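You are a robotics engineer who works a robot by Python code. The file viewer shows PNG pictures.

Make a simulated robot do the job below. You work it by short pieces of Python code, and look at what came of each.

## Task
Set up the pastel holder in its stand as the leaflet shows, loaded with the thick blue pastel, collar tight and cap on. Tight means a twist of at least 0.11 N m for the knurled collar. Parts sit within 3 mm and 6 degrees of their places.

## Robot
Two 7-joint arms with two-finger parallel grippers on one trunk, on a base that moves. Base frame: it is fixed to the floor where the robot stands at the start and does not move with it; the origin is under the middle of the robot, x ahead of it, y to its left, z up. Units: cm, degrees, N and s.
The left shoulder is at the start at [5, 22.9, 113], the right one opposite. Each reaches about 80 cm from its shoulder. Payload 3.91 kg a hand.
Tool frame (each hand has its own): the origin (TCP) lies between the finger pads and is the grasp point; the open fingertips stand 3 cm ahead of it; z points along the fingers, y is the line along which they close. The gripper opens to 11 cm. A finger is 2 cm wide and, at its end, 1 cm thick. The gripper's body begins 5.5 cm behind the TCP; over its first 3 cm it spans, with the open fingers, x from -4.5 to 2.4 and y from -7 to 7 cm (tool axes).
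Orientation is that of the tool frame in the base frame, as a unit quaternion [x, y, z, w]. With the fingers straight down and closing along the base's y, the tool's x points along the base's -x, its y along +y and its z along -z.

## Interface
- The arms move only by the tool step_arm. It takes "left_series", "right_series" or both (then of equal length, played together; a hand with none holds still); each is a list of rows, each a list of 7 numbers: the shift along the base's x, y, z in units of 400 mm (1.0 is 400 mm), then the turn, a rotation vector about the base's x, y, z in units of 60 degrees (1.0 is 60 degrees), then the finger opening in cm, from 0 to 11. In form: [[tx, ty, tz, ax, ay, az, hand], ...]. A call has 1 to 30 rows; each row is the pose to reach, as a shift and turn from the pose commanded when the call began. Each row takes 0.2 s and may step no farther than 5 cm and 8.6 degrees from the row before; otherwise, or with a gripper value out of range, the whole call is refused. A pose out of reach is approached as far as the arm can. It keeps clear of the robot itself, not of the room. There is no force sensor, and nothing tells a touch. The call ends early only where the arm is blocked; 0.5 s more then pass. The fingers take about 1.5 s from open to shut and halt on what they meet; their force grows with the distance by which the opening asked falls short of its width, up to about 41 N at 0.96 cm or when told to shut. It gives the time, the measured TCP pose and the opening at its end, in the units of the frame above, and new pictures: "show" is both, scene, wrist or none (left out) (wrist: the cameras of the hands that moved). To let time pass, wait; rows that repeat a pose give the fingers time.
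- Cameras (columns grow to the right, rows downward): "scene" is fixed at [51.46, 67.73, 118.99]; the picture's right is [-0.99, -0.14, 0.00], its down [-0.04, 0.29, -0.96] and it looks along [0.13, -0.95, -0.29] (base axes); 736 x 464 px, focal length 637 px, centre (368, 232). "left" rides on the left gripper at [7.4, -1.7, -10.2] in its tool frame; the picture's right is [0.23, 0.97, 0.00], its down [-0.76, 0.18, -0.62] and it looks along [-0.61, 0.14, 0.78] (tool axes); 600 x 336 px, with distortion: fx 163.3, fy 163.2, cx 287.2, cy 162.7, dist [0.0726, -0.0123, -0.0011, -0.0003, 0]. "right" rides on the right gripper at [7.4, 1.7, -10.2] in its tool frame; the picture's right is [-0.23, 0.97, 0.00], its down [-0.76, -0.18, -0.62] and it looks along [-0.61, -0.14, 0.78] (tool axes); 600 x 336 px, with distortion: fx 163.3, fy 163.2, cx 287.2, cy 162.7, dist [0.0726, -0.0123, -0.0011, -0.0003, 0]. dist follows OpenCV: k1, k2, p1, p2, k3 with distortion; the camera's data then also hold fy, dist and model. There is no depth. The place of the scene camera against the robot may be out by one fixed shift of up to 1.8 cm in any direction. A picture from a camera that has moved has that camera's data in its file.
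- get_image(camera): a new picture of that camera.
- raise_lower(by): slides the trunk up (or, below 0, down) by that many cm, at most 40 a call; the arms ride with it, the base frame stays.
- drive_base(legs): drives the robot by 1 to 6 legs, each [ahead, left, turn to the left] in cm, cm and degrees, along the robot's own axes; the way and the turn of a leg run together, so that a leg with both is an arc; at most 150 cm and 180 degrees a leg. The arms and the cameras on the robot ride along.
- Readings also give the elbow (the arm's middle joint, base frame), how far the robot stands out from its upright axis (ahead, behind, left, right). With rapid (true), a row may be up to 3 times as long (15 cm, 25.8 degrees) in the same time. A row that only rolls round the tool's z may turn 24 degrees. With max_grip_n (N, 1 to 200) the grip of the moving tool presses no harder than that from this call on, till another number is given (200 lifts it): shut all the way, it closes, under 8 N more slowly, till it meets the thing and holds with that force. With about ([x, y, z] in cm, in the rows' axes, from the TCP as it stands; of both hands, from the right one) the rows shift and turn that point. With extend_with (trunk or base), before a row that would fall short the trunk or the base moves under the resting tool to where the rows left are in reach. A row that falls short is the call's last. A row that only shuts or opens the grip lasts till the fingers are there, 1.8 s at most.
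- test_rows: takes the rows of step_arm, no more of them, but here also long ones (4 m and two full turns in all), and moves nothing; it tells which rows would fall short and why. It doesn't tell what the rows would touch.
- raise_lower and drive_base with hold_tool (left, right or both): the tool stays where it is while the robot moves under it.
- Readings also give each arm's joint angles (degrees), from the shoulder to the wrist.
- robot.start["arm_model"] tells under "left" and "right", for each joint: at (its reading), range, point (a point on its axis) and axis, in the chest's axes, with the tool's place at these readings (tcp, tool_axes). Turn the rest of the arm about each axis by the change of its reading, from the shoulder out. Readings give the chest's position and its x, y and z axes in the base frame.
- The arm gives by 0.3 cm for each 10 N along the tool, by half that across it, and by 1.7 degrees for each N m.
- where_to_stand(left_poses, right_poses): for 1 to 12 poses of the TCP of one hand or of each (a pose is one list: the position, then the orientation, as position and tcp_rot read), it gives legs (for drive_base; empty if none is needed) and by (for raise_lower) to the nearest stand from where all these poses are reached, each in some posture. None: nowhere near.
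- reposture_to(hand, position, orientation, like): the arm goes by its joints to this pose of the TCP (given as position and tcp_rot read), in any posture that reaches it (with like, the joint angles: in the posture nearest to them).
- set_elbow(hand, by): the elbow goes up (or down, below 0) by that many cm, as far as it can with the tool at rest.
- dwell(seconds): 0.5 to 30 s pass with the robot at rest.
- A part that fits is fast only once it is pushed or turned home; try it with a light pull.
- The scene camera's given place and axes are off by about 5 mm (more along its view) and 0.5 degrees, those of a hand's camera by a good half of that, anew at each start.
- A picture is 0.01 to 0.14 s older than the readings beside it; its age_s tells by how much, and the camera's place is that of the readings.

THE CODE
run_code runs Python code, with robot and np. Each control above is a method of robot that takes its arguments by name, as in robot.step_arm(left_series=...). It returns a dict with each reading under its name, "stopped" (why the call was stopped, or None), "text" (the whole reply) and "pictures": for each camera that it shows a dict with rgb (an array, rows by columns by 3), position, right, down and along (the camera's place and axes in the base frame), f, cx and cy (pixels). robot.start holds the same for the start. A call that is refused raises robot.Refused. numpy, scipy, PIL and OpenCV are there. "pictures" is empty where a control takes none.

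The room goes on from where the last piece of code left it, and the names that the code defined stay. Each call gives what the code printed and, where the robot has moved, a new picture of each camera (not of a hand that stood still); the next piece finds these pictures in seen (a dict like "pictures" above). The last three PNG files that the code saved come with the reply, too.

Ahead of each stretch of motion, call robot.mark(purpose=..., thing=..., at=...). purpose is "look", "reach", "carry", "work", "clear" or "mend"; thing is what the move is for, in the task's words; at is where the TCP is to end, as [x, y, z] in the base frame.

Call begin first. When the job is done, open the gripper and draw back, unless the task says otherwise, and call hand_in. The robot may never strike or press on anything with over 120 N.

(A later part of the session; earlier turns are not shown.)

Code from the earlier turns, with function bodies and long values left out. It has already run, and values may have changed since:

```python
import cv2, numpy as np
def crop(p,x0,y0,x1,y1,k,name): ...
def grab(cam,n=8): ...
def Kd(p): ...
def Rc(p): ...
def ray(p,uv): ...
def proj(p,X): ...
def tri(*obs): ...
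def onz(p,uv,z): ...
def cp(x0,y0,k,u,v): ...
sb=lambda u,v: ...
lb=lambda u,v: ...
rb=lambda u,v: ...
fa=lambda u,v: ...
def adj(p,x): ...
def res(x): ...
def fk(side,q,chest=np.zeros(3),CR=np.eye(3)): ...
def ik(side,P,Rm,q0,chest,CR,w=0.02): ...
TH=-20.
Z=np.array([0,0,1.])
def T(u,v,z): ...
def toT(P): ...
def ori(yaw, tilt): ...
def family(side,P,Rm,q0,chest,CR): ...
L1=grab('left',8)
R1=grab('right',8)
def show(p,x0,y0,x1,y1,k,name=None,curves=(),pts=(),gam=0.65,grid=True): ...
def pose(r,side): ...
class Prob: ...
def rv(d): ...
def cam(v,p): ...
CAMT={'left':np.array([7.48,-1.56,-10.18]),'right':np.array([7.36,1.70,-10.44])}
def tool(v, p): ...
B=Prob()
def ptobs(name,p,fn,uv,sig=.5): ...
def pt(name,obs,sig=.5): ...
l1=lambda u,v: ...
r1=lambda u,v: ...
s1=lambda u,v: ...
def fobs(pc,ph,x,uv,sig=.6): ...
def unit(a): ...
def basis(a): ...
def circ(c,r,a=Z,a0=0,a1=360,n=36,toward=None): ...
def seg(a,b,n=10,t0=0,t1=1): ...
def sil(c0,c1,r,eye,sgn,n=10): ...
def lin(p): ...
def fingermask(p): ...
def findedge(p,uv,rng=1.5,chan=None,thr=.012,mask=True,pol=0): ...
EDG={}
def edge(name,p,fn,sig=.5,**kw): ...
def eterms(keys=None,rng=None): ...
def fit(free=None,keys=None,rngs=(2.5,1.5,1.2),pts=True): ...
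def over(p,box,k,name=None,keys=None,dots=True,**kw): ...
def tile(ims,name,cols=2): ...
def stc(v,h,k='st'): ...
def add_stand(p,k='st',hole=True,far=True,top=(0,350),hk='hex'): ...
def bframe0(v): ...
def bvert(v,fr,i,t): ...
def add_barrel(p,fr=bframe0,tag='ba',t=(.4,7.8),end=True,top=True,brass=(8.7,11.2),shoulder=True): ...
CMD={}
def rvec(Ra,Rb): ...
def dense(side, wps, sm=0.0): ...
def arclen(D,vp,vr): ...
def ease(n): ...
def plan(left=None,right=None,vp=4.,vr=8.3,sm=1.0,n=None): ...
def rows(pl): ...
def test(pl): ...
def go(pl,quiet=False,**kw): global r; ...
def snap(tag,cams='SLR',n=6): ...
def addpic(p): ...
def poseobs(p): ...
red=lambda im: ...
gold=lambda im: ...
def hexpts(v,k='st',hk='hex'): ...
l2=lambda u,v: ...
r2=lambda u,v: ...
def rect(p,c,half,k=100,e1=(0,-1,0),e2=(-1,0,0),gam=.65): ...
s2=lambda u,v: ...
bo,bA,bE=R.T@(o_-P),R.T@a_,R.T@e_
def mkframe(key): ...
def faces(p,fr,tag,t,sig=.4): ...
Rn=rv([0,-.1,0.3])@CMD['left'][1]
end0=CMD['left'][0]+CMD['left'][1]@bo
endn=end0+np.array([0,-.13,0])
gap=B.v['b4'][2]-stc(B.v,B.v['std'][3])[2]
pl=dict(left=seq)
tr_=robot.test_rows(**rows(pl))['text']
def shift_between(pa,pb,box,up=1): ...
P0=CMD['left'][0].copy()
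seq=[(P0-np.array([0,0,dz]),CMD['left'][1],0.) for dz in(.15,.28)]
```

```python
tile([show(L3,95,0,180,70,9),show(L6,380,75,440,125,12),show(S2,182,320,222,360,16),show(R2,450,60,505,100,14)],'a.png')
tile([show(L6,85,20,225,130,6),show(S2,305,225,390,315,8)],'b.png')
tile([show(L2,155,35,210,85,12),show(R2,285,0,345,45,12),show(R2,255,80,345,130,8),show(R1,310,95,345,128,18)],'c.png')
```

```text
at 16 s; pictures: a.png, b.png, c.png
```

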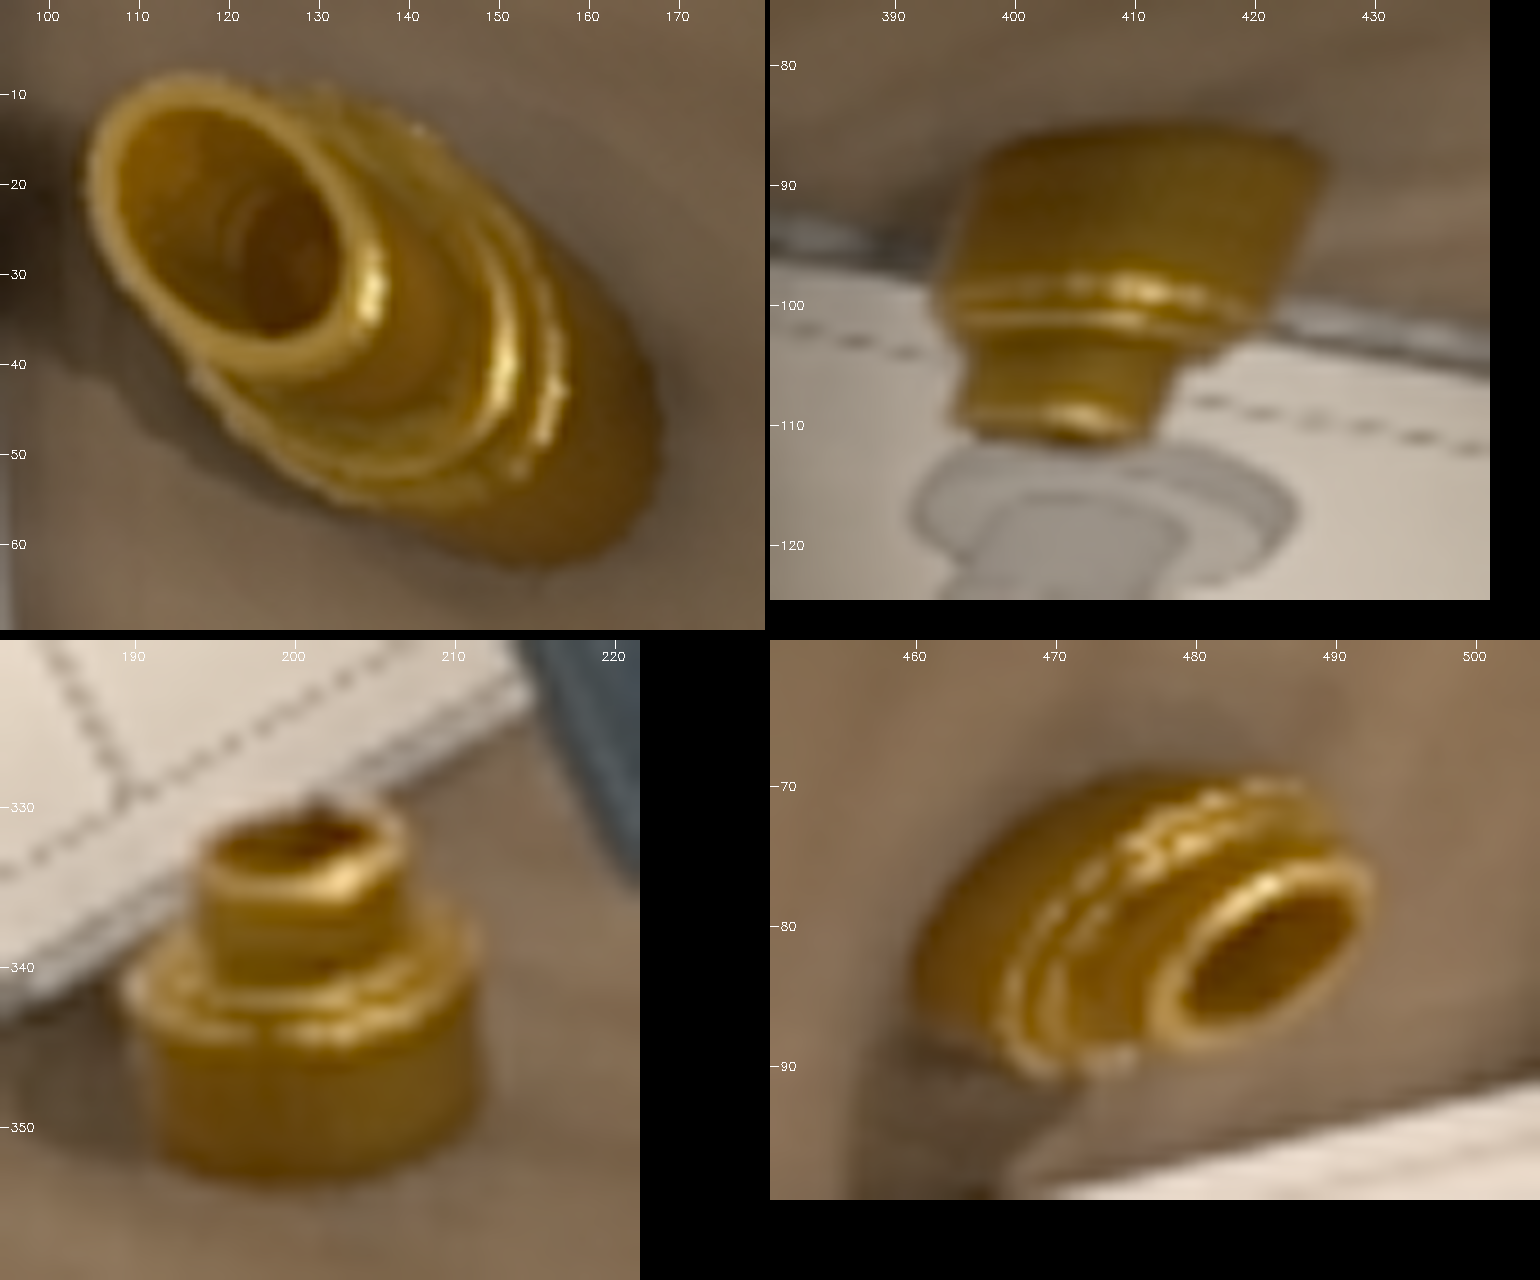

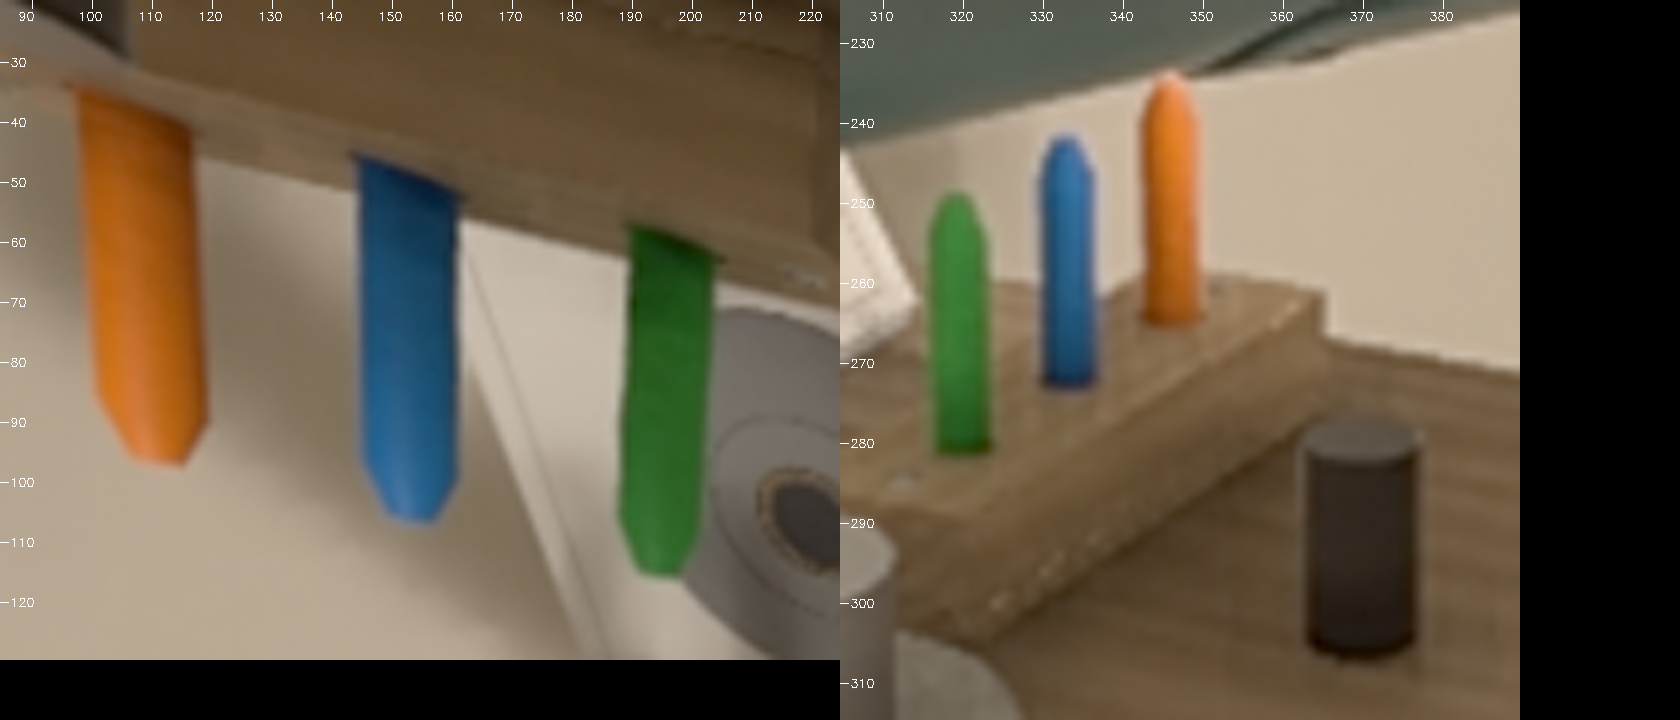

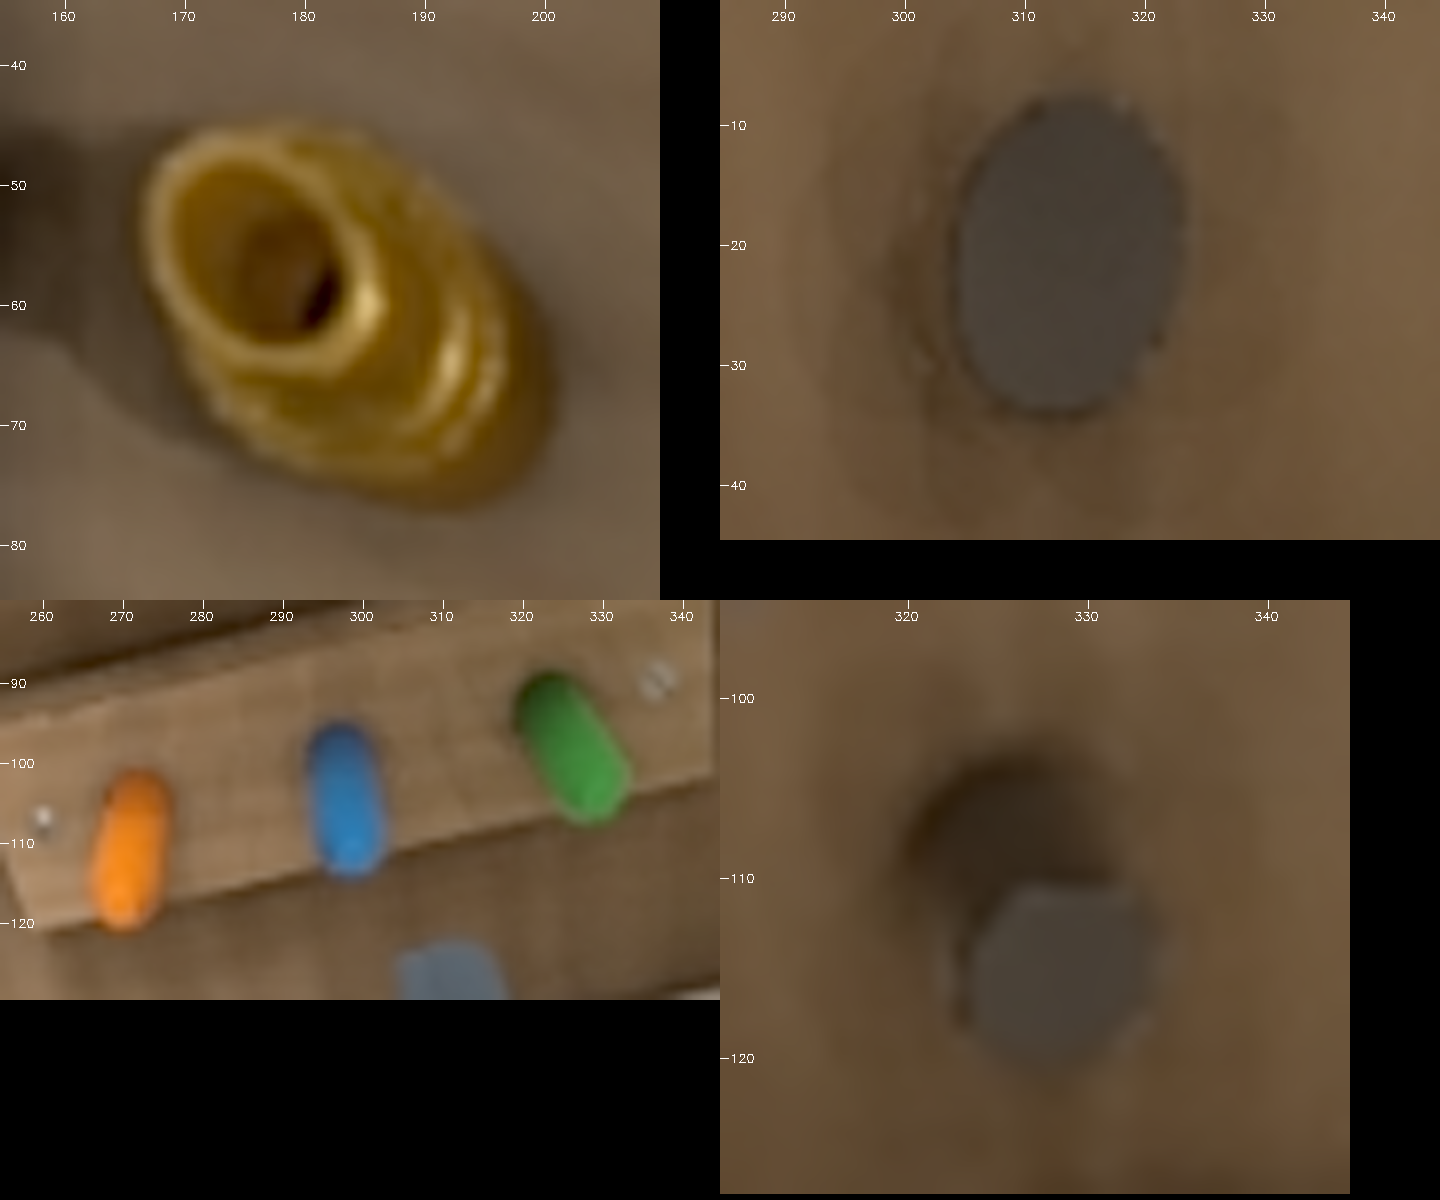

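```python
def axis(v,key):
    x=v[key]; return x[:3].copy(),unit([np.tan(np.radians(x[3])),np.tan(np.radians(x[4])),1])
def at(v,key,t): o,a=axis(v,key); return o+t*a
def cyl(name,p,key,t0,t1,rf,n=10,sides=(-1,1),**kw):
    for sg in sides: edge('%s_%s%d'%(key,name,sg),p,lambda v,e,sg=sg:sil(at(v,key,t0),at(v,key,t1),rf(v),e,sg,n),**kw)
def arc(name,p,key,tf,rf,a0,a1,n=16,**kw):
    edge('%s_%s'%(key,name),p,lambda v,e:circ(at(v,key,tf(v)),rf(v),axis(v,key)[1],a0,a1,n,e),**kw)
for k in [k for k in EDG if k.startswith('b4_br') or k in('b4_rim@R4','b4_bore@R4')]: EDG.pop(k)
poseobs(L5)
edge('st_disc',L5,lambda v,e:circ(stc(v,v['std'][1]),v['std'][0],Z,-125,125,40,e))
for sg in(-1,1): edge('st_sil%d'%sg,L5,lambda v,e,sg=sg:sil(stc(v,2.6),stc(v,4),v['std'][2],e,sg,8))
zt=B.v['zt'][0]
# collar: origin at its bottom; R knurl, h knurl, R neck, height, R hole
B.add('c0',[82.29,-.55,zt,0,0],[1,1,1,.01,.01]); B.terms.append(('c0z',lambda v:(v['c0'][2:3]-v['zt'])/.01)); B.add('cd',[1.3,1.3,.8,2.45,.62],.2)
def add_collar(p,key,bottom=True,body=True,neck=True,hole=True,rim=True):
    if bottom: arc('bot',p,key,lambda v:0,lambda v:v['cd'][0],-70,70)
    if body: cyl('body',p,key,.15,1.1,lambda v:v['cd'][0],6)
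    if neck: cyl('neck',p,key,1.95,2.35,lambda v:v['cd'][2],4)
    if hole: arc('hole',p,key,lambda v:v['cd'][3],lambda v:v['cd'][4],0,345,24)
    if rim: arc('rim',p,key,lambda v:v['cd'][3],lambda v:v['cd'][2],110,250,12)
add_collar(L2,'c0',neck=False); add_collar(L3,'c0',neck=False); add_collar(L5,'c0',hole=False); add_collar(R2,'c0',neck=False); add_collar(S2,'c0',hole=False,rim=False)
# pastel: origin at its tip; radius, tip radius
B.add('p0',[69.55,-23.35,87.45,0,0],[1,1,1,3,3]); B.add('pd',[.55,.28],.1)
def add_pastel(p,key,t0=-4.3,t1=-1.,tip=True,**kw):
    cyl('sil',p,key,t0,t1,lambda v:v['pd'][0],12,mask=False,**kw)
    if tip: arc('tip',p,key,lambda v:0,lambda v:v['pd'][1],135,225,5,mask=False)
for p in(L5,S2,R2,L1,R1): add_pastel(p,'p0')
# cap: origin at its bottom; radius, height
B.add('k0',[63.03,-17.4,zt,0,0],[1,1,1,.01,.01]); B.terms.append(('k0z',lambda v:(v['k0'][2:3]-v['zt'])/.01)); B.add('kd',[.97,3.9],.2)
cyl('sil',S2,'k0',.3,3.4,lambda v:v['kd'][0]); arc('bot',S2,'k0',lambda v:0,lambda v:v['kd'][0],-60,60,8); arc('top',S2,'k0',lambda v:v['kd'][1],lambda v:v['kd'][0],-60,60,8)
for p in(R2,L1,R1): arc('top',p,'k0',lambda v:v['kd'][1],lambda v:v['kd'][0],0,345,24)
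new=lambda k:k[:2] in('c0','p0','k0')
fit(['e_L5'],keys=lambda k:not new(k),rngs=(4,2)); fit(['c0','cd','p0','pd','k0','kd'],keys=new,rngs=(3,2,2)); tm=fit(rngs=(1.5,1.2))
for n in('zt','st','c0','cd','p0','pd','k0','kd','m_scene','m_left','m_right'): print(n,B.v[n],B.sd[n].round(2))
tile([over(L3,(95,0,180,70),8),over(L5,(385,70,440,115),12),over(S2,(182,320,222,360),14),over(R2,(450,60,505,100),12)],'a.png')
tile([over(L5,(130,20,180,115),7),over(S2,(320,230,385,315),8),over(R2,(280,0,335,125),6)],'b.png',3)
```

```text
zt [79.91] [0.04]
st [72.61  -9.845] [0.03 0.03]
c0 [82.445 -0.616 79.913 -0.    -0.   ] [0.04 0.04 0.04 0.01 0.01]
cd [1.313 1.3   0.813 2.364 0.646] [0.01 0.2  0.01 0.02 0.  ]
p0 [ 69.591 -23.316  87.41   -0.411   0.265] [0.05 0.07 0.05 0.72 1.19]
pd [0.575 0.302] [0.01 0.06]
k0 [ 63.099 -17.368  79.911   0.      0.   ] [0.03 0.04 0.04 0.01 0.01]
kd [1.065 3.95 ] [0.01 0.04]
m_scene [ 0.475  1.024 -0.991  0.063 -0.048 -0.317] [0.12 0.11 0.11 0.07 0.06 0.08]
m_left [-0.113 -0.101  0.021  0.008 -0.24   0.199] [0.03 0.03 0.04 0.09 0.09 0.07]
m_right [ 0.072 -0.095 -0.071  0.13  -0.058  0.18 ] [0.04 0.04 0.05 0.11 0.1  0.1 ]
at 16 s; pictures: a.png, b.png
```

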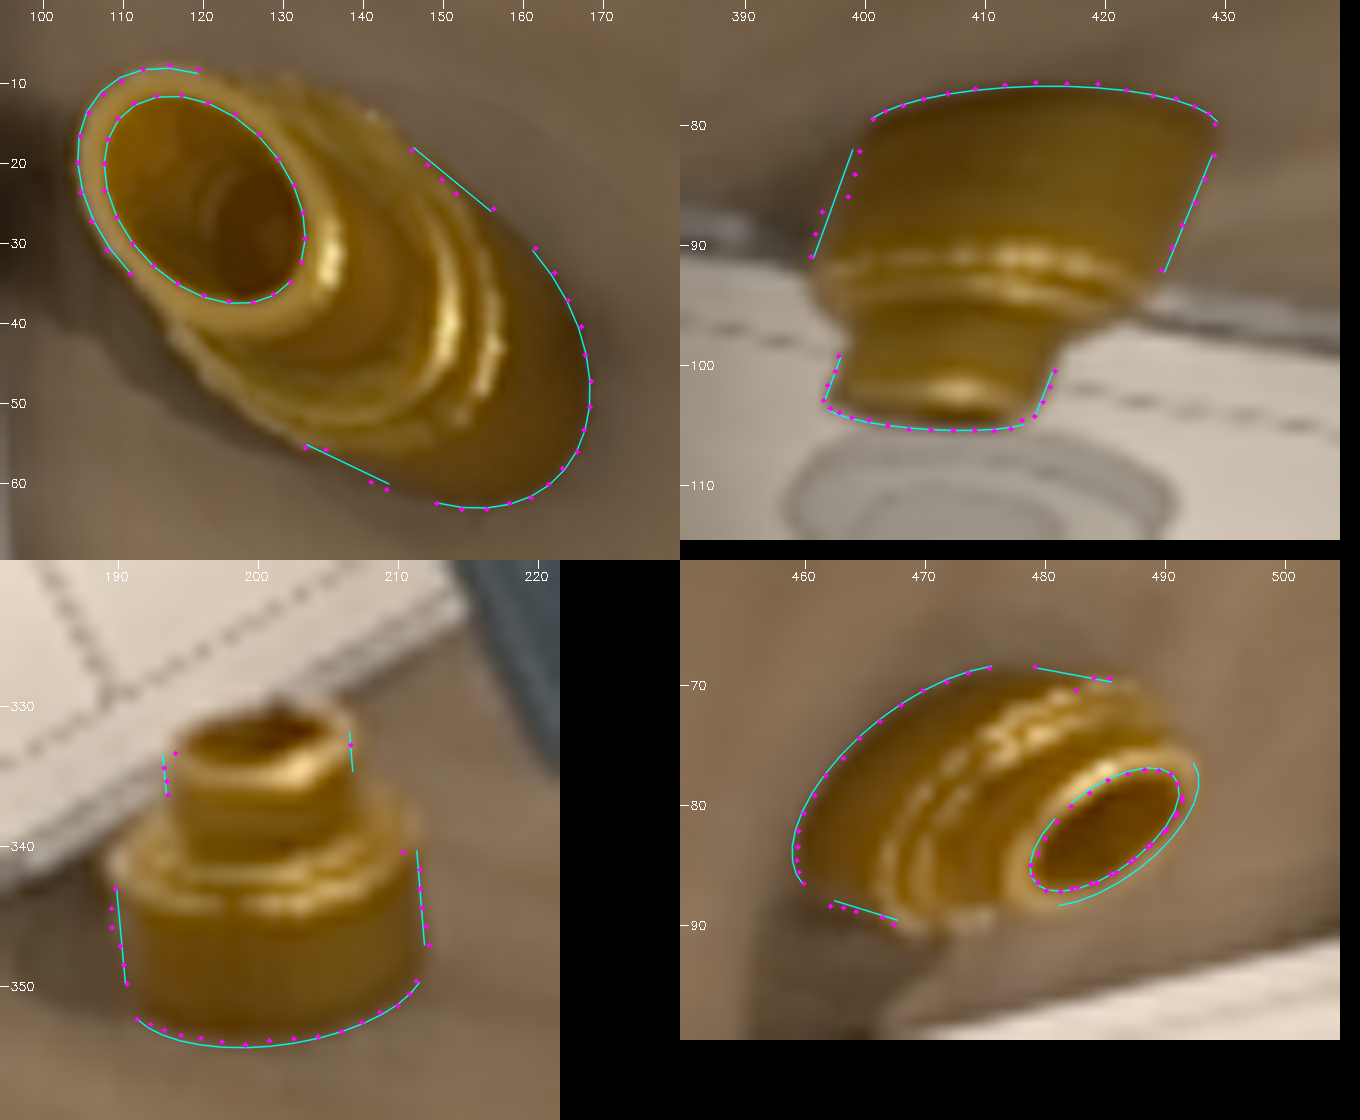

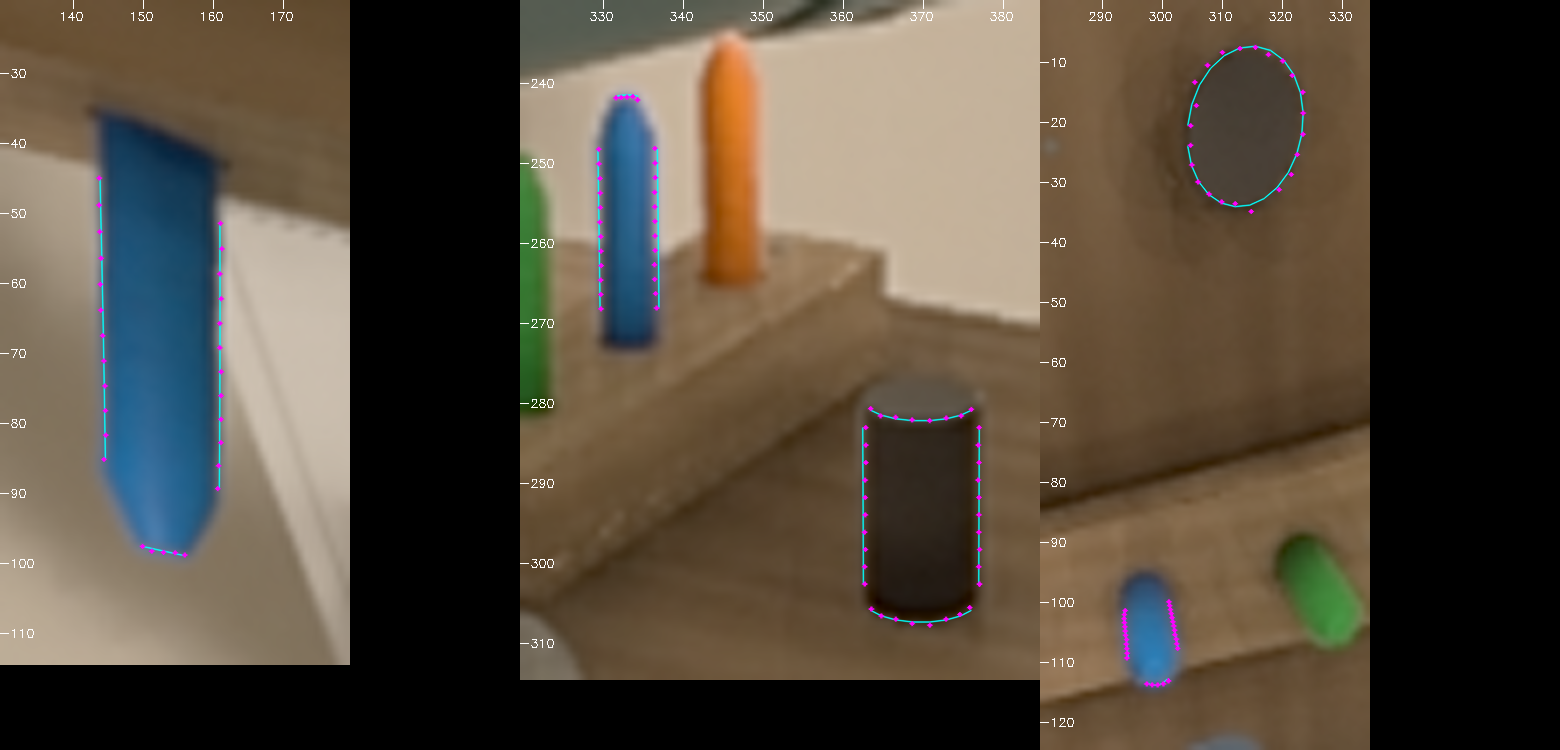

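```python
def boxpts(x0,x1,y0,y1,z0,z1,d=.5):
    g=np.stack(np.meshgrid(*[np.linspace(a,b,max(2,int((b-a)/d)+1)) for a,b in((x0,x1),(y0,y1),(z0,z1))],indexing='ij'),-1)
    m=np.ones(g.shape[:3],bool); m[1:-1,1:-1,1:-1]=False; return g[m]
def handpts(side,w):
    h=w/2; parts=dict(fing=np.vstack([boxpts(-1,1,h,h+1,.6,3,.3),boxpts(-1,1,-h-1,-h,.6,3,.3),boxpts(-1.2,1.2,h,h+1.8,-5.5,.6),boxpts(-1.2,1.2,-h-1.8,-h,-5.5,.6)]),
      body=np.vstack([boxpts(-2.5,2.5,-6.2,6.2,-11,-5.5),boxpts(-4.7,-2.5,-2,2,-11,-5.5)]),wrist=boxpts(-4,4,-4.5,4.5,-23,-11,1),cam=boxpts(-2,3,-2,2,-3,1.8)+CAMT[side])
    return parts
def d_cyl(X,c,rad,z1):
    dr=np.linalg.norm(X[:,:2]-np.array(c)[:2],axis=1)-rad; dz=X[:,2]-z1
    return np.where((dr>0)&(dz>0),np.hypot(dr,dz),np.maximum(dr,dz)).min()
LB=B.v['leafBL']; ln=unit(np.cross(B.v['leafBR']-LB,B.v['leafTR']-LB)); ln*=np.sign(ln[2]); print(ln)
OBS=dict(barrel=(B.v['st'],1.03,93.0),boss=(B.v['st'],2.4,84.1),disc=(B.v['st'],4.5,81.05),cap=(B.v['k0'],1.07,83.9),green=(B.v['green'],.56,87.45),orange=(B.v['orange'],.56,87.45))
from scipy.spatial import cKDTree
def check(pl,obs=None):
    obs=obs or OBS; n=len(next(iter(pl.values())))
    for i in range(n):
        txt=''; al={}
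        for sd in('left','right'):
            P,R,w=pl[sd][i] if sd in pl else CMD[sd]; parts={k:P+x@R.T for k,x in handpts(sd,max(w,1.1)).items()}; al[sd]=np.vstack(list(parts.values()))
            if sd not in pl: continue
            ds=[(d_cyl(X,*o),k+'-'+on) for k,X in parts.items() for on,o in obs.items()]+[(((X-LB)@ln).min(),k+'-leaf') for k,X in parts.items()]+[(X[:,2].min()-79.9,k+'-table') for k,X in parts.items()]
            ds.sort(); txt+=' %s %s %s %.1f, %s %.1f |'%(sd[0],toT(P).round(1),ds[0][1],ds[0][0],ds[1][1],ds[1][0])
        print(i,txt,'hands %.1f'%cKDTree(al['left']).query(al['right'])[0].min())
def cat(*pls):
    o={}
    for p in pls:
        for k,v in p.items(): o.setdefault(k,[]); o[k]=o[k]+list(v)
    return o
P0,R0_,_=CMD['left']; Pup=P0+[0,0,.4]
robot.mark(purpose='clear',thing='let go of the barrel',at=[float(x) for x in Pup])
go(dict(left=[(Pup,R0_,2.0),(Pup,R0_,4.2)]))
RC=ori(TH,0); PC=np.r_[B.v['c0'][:2],79.91+3.3]-np.array([.03,.1,0]); d=rvec(RC,R0_)
PP=np.r_[B.v['p0'][:2],88.1]-np.array([.03,-.03,0])
pl=plan(left=[(Pup-4.2*R0_[:,2],rv(d*.1)@R0_,4.2),(T(-5.5,6.5,91.5),rv(d*.5)@R0_,4.2),(T(1,11.7,90.5),rv(d*.85)@R0_,4.2),(PC+[0,0,5],RC,4.2),(PC,RC,4.0)],
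        right=[(PP+[0,0,4.5],RC,2.8),(PP,RC,2.6)],vp=2.8,sm=.9)
check(pl); test(pl)
```

```text
[-0.816  0.282  0.505]
left rows 2 at [70.43 -8.57 88.91] err [0.041 0.116 0.051] [-0.15 -0.2  -0.15] w 4.24 q [101.7, 2.6, -135.3, 112.2, -163.5, 77.5, -45.3] chest z 113.43 t 16.6
0  l [-3.1  0.3 89.3] fing-barrel 1.0, fing-boss 3.0 | r [  1.4 -15.2  97.7] fing-orange 7.2, fing-green 7.5 | hands 10.3
1  l [-5.1  0.6 90.3] fing-barrel 2.2, fing-boss 4.1 | r [  1.5 -15.   97. ] fing-orange 6.5, fing-green 6.8 | hands 10.6
2  l [-5.8  2.2 90.8] fing-barrel 2.5, fing-boss 4.7 | r [  1.6 -14.8  96.1] fing-orange 5.7, fing-green 5.9 | hands 10.7
3  l [-5.6  4.  91.1] fing-barrel 2.7, fing-boss 5.0 | r [  1.7 -14.6  95.3] fing-orange 4.8, fing-green 5.1 | hands 10.5
4  l [-5.5  5.8 91.4] fing-barrel 3.5, fing-boss 5.6 | r [  1.9 -14.4  94.4] fing-orange 4.0, fing-green 4.2 | hands 10.7
5  l [-4.1  7.6 91.3] fing-barrel 4.1, fing-boss 5.6 | r [  2.  -14.2  93.6] fing-orange 3.2, fing-green 3.4 | hands 10.6
6  l [-2.   9.3 91. ] fing-barrel 4.7, body-barrel 5.1 | r [  2.1 -14.   92.7] fing-orange 2.4, fing-green 2.5 | hands 11.2
7  l [ 0.2 11.  90.6] body-barrel 5.3, fing-barrel 6.3 | r [  2.1 -13.9  91.8] fing-orange 1.7, fing-green 1.8 | hands 12.6
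8  l [ 2.6 11.7 89.8] body-barrel 5.2, fing-table 6.8 | r [  2.1 -13.9  90.9] fing-orange 1.2, fing-green 1.2 | hands 13.2
9  l [ 5.2 11.7 88.7] body-barrel 5.2, fing-leaf 5.5 | r [  2.1 -13.9  90.1] fing-green 1.1, fing-orange 1.1 | hands 13.2
10  l [ 6.5 11.7 86.5] fing-leaf 3.4, fing-table 3.6 | r [  2.1 -13.9  89.2] fing-green 1.1, fing-orange 1.1 | hands 13.2
11  l [ 6.5 11.7 84.3] fing-table 1.4, fing-leaf 2.3 | r [  2.1 -13.9  88.5] fing-green 0.5, fing-orange 0.5 | hands 13.2
12  l [ 6.5 11.7 83.2] fing-table 0.3, fing-leaf 1.7 | r [  2.1 -13.9  88.1] fing-green 0.3, fing-orange 0.4 | hands 13.2
13 rows: every row is in reach
at 17 s; pictures: scene, left
```

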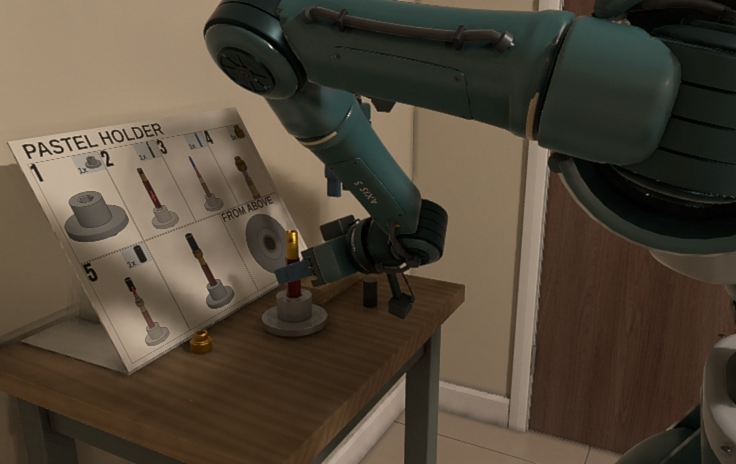

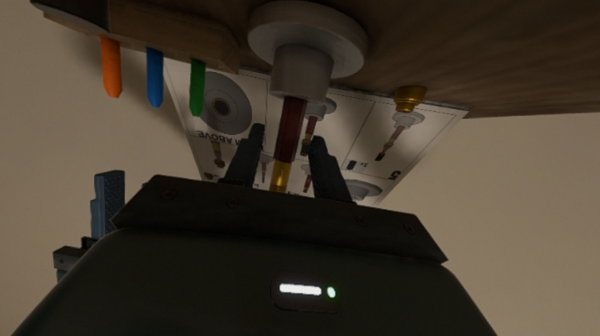

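```python
PP[2]=88.3
pl=plan(left=[(Pup-4.2*R0_[:,2],rv(d*.1)@R0_,4.2),(T(-5.5,6.5,91.5),rv(d*.5)@R0_,4.2),(T(1,11.7,90.5),rv(d*.85)@R0_,4.2),(PC+[0,0,5.5],RC,4.2),(PC+[0,0,2],RC,4.0)],
        right=[(PP+[0,0,5],RC,2.6),(PP+[0,0,2],RC,2.3)],vp=2.8,sm=.9)
robot.mark(purpose='reach',thing='blue pastel (right hand), knurled collar (left hand)',at=[float(x) for x in PP])
go(pl); snap(8)
tile([show(L8,240,70,340,195,6),show(R8,240,70,350,195,6)],'a.png'); show(S8,160,190,390,360,6,'b.png'); show(L8,0,0,260,170,5,'c.png')
```

```text
left rows 13 at [82.36 -0.58 85.45] err [-0.055  0.136  0.24 ] [-0.11  0.02 -0.39] w 4.0 q [95.6, 14.0, -120.6, 62.9, -70.4, 67.0, -137.4] chest z 113.47 t 19.8
right rows 13 at [ 69.65 -23.33  90.36] err [ 0.089 -0.044  0.06 ] [ 0.21 -0.15 -0.04] w 2.36 q [80.6, 30.7, -83.3, 82.8, -98.2, 90.7, -128.1] chest z 113.47 t 19.8
L8 tool from cam [82.291 -0.793 85.288] -cmd [-0.124 -0.077  0.078] [-0.17  0.04 -0.23]
R8 tool from cam [ 69.506 -23.433  90.106] -cmd [-0.056 -0.147 -0.194] [ 0.16 -0.16  0.03]
at 20 s; pictures: scene, right, left, a.png, b.png, c.png
```

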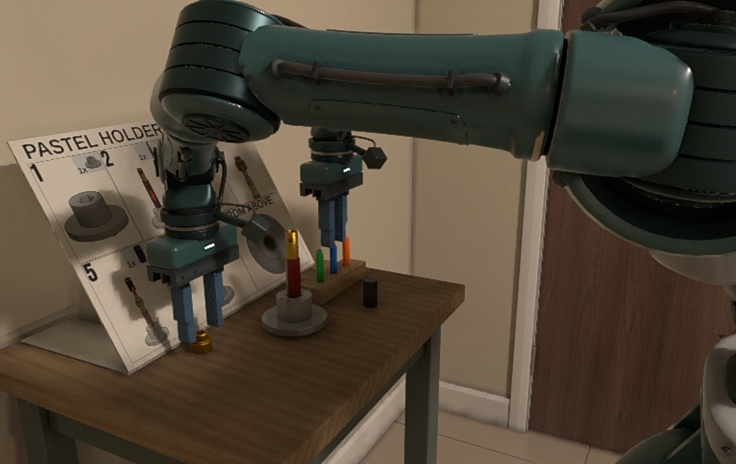

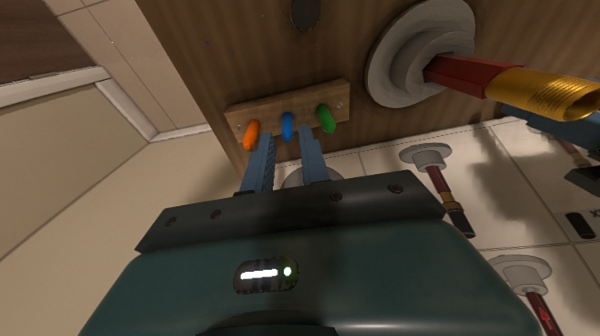

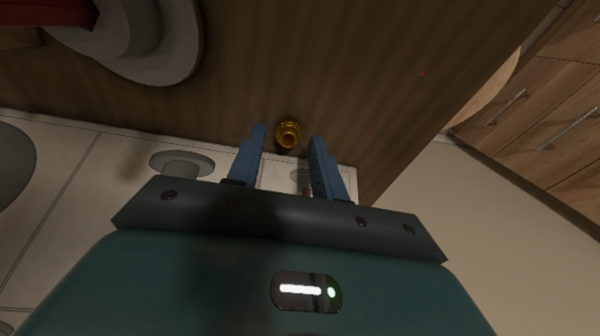

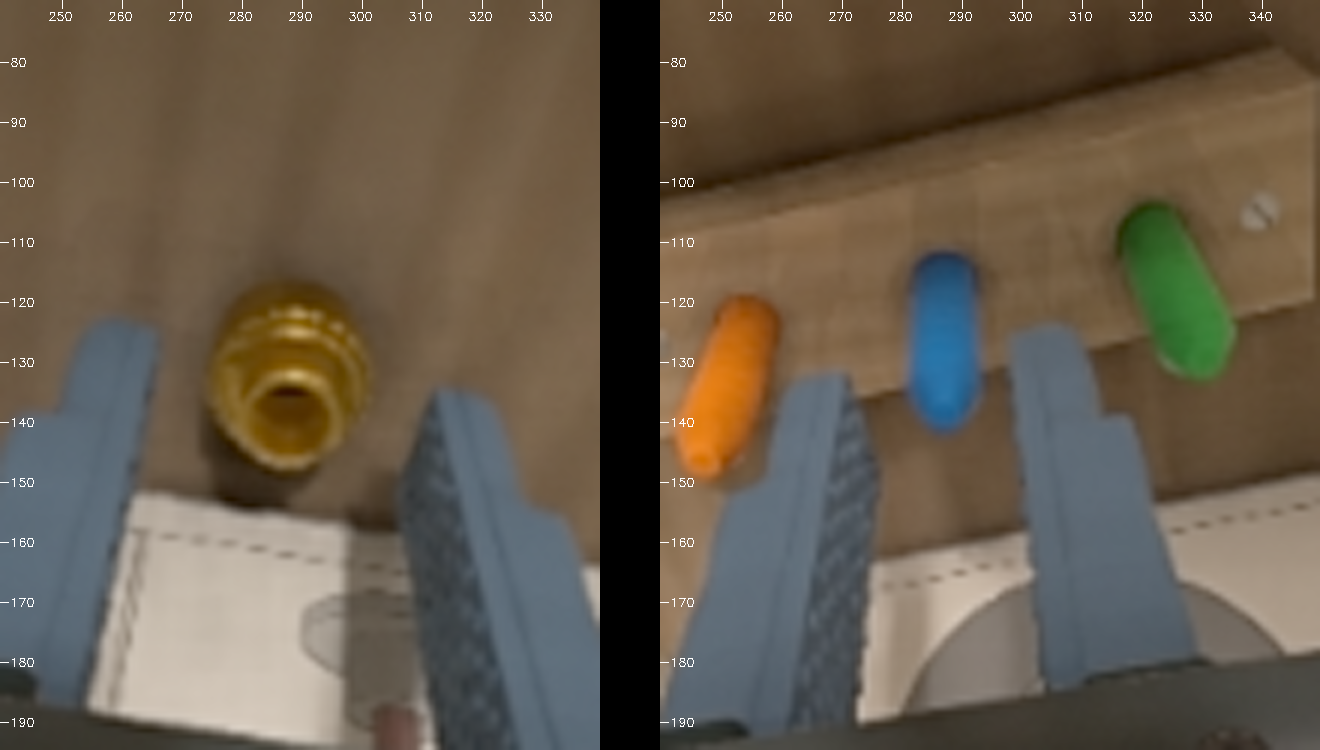

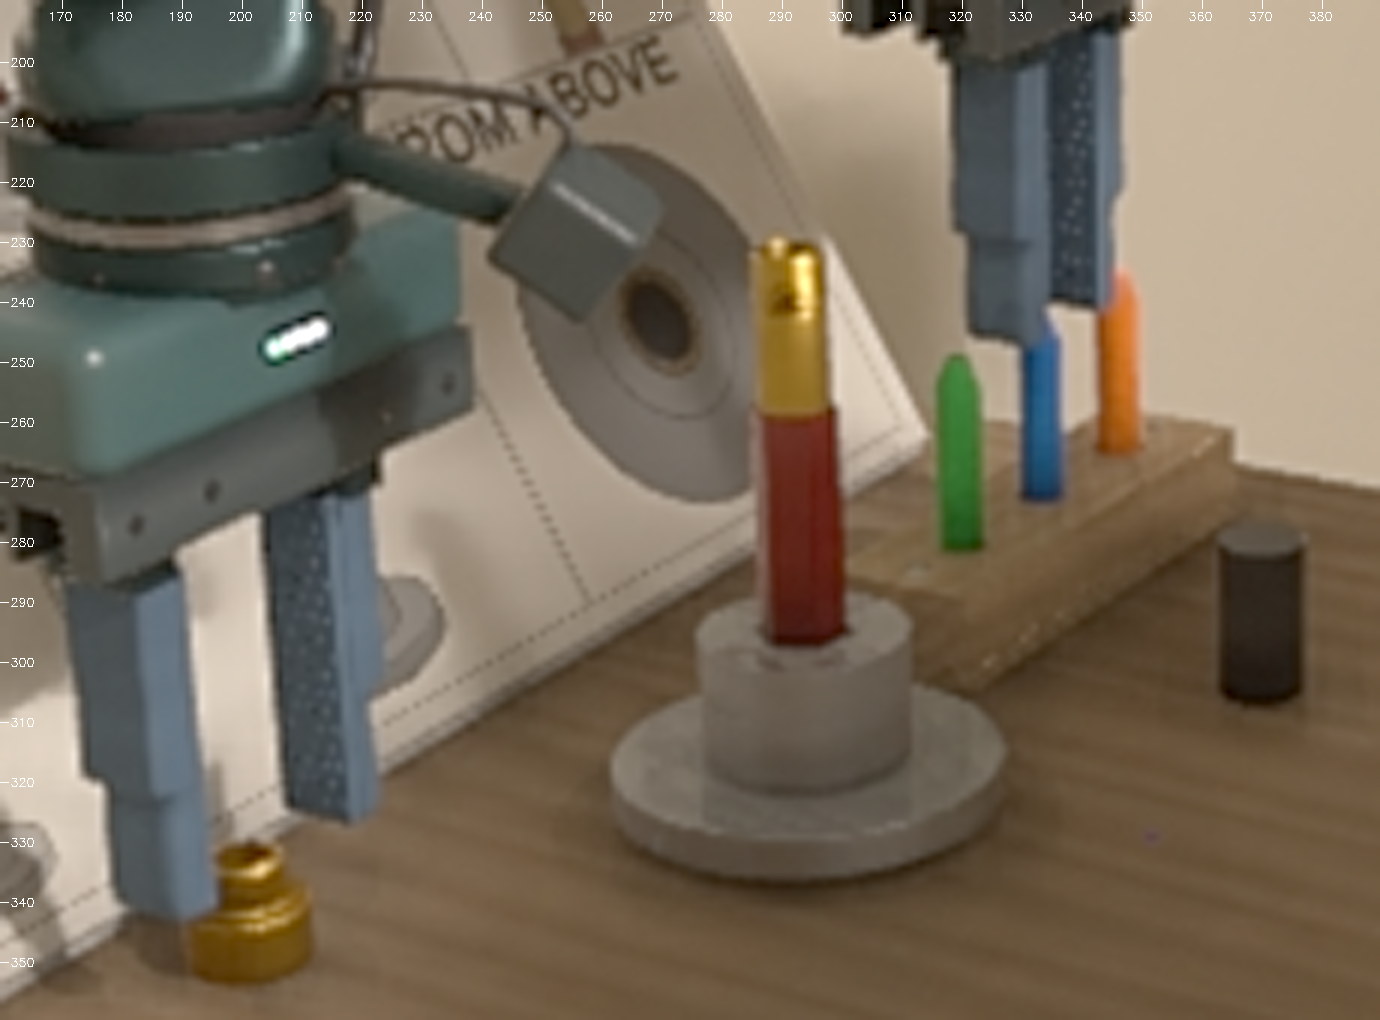

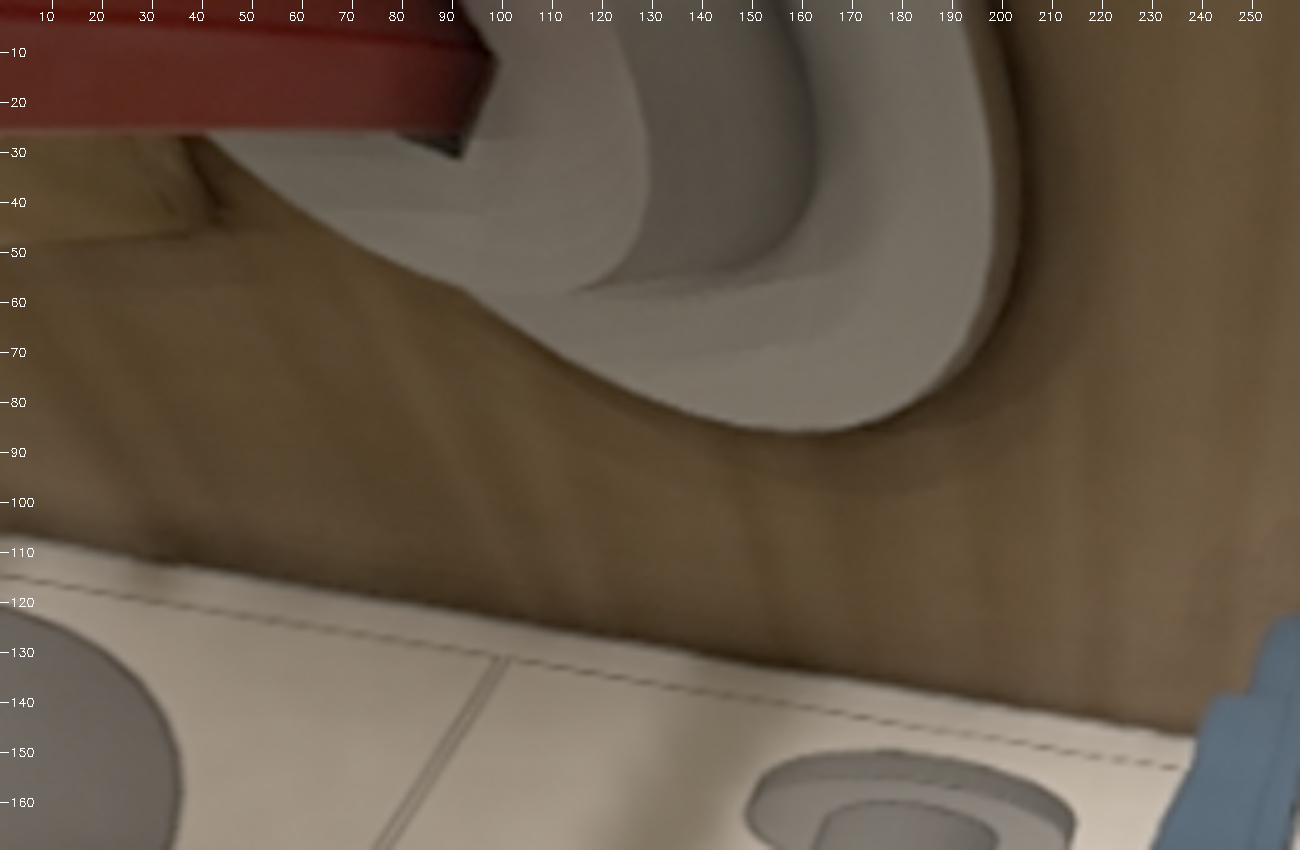

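```python
poseobs(L8); poseobs(R8)
add_collar(L8,'c0',neck=False,body=False); add_pastel(R8,'p0',t0=-4.8)
edge('st_disc',L8,lambda v,e:circ(stc(v,v['std'][1]),v['std'][0],Z,-120,120,50,e)); edge('st_top',L8,lambda v,e:circ(stc(v,v['std'][3]),v['std'][2],Z,-80,80,30,e))
edge('st_disc',R8,lambda v,e:circ(stc(v,v['std'][1]),v['std'][0],Z,-120,120,50,e)); edge('st_top',R8,lambda v,e:circ(stc(v,v['std'][3]),v['std'][2],Z,-90,90,30,e))
edge('st_disc',S8,lambda v,e:circ(stc(v,v['std'][1]),v['std'][0],Z,-120,120,40,e))
def fline(name,pc,ph,a,b,n=6,sig=.5):
    def fn(v,e): P,R=tool(v,ph); return seg(P+R@np.array(a),P+R@np.array(b),n)
    edge('f_%s_%s'%(name,ph['id']),pc,fn,sig=sig,mask=False)
for ph in(L8,R8):
    h=ph['w']/2
    fline('a',S8,ph,[-1,h+1,1.2],[-1,h+1,2.7],sig=1); fline('b',S8,ph,[-.7,h+1,3],[.7,h+1,3]); fline('c',S8,ph,[-.7,-h,3],[.7,-h,3]); fline('d',S8,ph,[-1,-h,-2],[-1,-h,2.6])
l8=lambda u,v:cp(240,70,6,u,v); r8=lambda u,v:cp(240,70,6,u-660,v)
h=L8['w']/2; fobs(L8,L8,[1,-h,3],l8(160,328)); fobs(L8,L8,[1,h,3],l8(433,388)); fobs(L8,L8,[-1,h,3],l8(396,485))
h=R8['w']/2; fobs(R8,R8,[1,h,3],r8(1011,332)); fobs(R8,R8,[1,-h,3],r8(850,372)); fobs(R8,R8,[-1,-h,3],r8(880,462))
B.add('b8',[72.6,-9.85,81.0,0,0,1],[.3,.3,.3,3,3,5]); f8=mkframe('b8')
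B.terms.append(('b8inhole',lambda v:(at(v,'b8',1.5)[:2]-v['st'])/.03))
B.add('br',[.85,.85,.62],.1)  # brass sleeve radius, thread radius, bore
def add_up(p,key,t=(3.6,8.1),sleeve=(8.8,10.5),thread=(10.9,11.7),shoulder=True):
    fr=mkframe(key); add_barrel(p,fr,key,t=t,end=False,top=False,brass=None,shoulder=shoulder)
    for k,e in EDG.items():
        if k.startswith(key+'_long'): e['kw']['chan']=None
    if sleeve: cyl('slv',p,key,*sleeve,lambda v:v['br'][0],8)
    if thread: cyl('thr',p,key,*thread,lambda v:v['br'][1],5)
add_up(S8,'b8'); add_up(R8,'b8',t=(4.5,8.1),shoulder=False); faces(R8,f8,'b8',(4,8)); faces(S8,f8,'b8',(3.6,8))
arc('top',S8,'b8',lambda v:v['bad'][2],lambda v:v['br'][1],120,240,8)
cyl('slv',R4,'b4',9,10.5,lambda v:v['br'][0],8); cyl('thr',R4,'b4',10.9,11.7,lambda v:v['br'][1],5)
arc('rim',R4,'b4',lambda v:v['bad'][2],lambda v:v['br'][1],110,250); arc('bore',R4,'b4',lambda v:v['bad'][2],lambda v:v['br'][2],-100,100)
fit(['e_L8','e_R8'],keys=lambda k:not k.startswith('b8'),rngs=(4,2)); fit(['b8','br','b4','bad'],rngs=(3,2)); tm=fit(rngs=(1.5,1.2))
for n in('zt','st','c0','cd','p0','pd','b8','br','bad','c_left','c_right','m_left','m_right'): print(n,B.v[n],B.sd[n].round(2))
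P,R=tool(B.v,L8); dL=B.v['c0'][:3]-P; print('collar from left TCP',dL,R.T@dL,P-CMD['left'][0])
P,R=tool(B.v,R8); dR=at(B.v,'p0',-1.4)-P; print('pastel from right TCP',dR,R.T@dR,P-CMD['right'][0]); print('mouth',at(B.v,'b8',B.v['bad'][2]))
tile([over(L8,(260,105,320,165),10),over(R8,(260,100,320,160),10)],'a.png'); over(S8,(160,200,360,360),7,'b.png'); over(R8,(355,0,600,130),6,'c.png')
```

```text
zt [79.889] [0.03]
st [72.631 -9.853] [0.03 0.03]
c0 [82.469 -0.623 79.892 -0.    -0.   ] [0.03 0.03 0.03 0.01 0.01]
cd [1.318 1.3   0.82  2.362 0.649] [0.01 0.2  0.01 0.02 0.  ]
p0 [ 69.606 -23.32   87.402  -0.416   0.448] [0.05 0.05 0.05 0.64 0.87]
pd [0.576 0.283] [0.01 0.05]
b8 [72.638 -9.812 81.192  0.065 -0.324  1.498] [0.03 0.04 0.05 0.17 0.2  0.38]
br [0.841 0.841 0.546] [0.   0.01 0.01]
bad [ 1.771  8.371 11.922  0.8  ] [0.01 0.02 0.04 0.1 ]
c_left [0.01  0.105 0.003] [0.04 0.04 0.04]
c_right [ 0.03  -0.038  0.037] [0.05 0.05 0.05]
m_left [-0.1   -0.045  0.035  0.083 -0.238  0.175] [0.03 0.03 0.03 0.08 0.08 0.07]
m_right [ 0.08  -0.089 -0.11   0.104 -0.085  0.154] [0.03 0.03 0.04 0.09 0.09 0.09]
collar from left TCP [ 0.17   0.056 -5.449] [-0.14   0.127  5.448] [-0.116  0.036  0.131]
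pastel from right TCP [ 0.061  0.016 -4.273] [-0.046  0.022  4.274] [-0.007 -0.06  -0.024]
mouth [72.652 -9.879 93.113]
at 20 s; pictures: a.png, b.png, c.png
```

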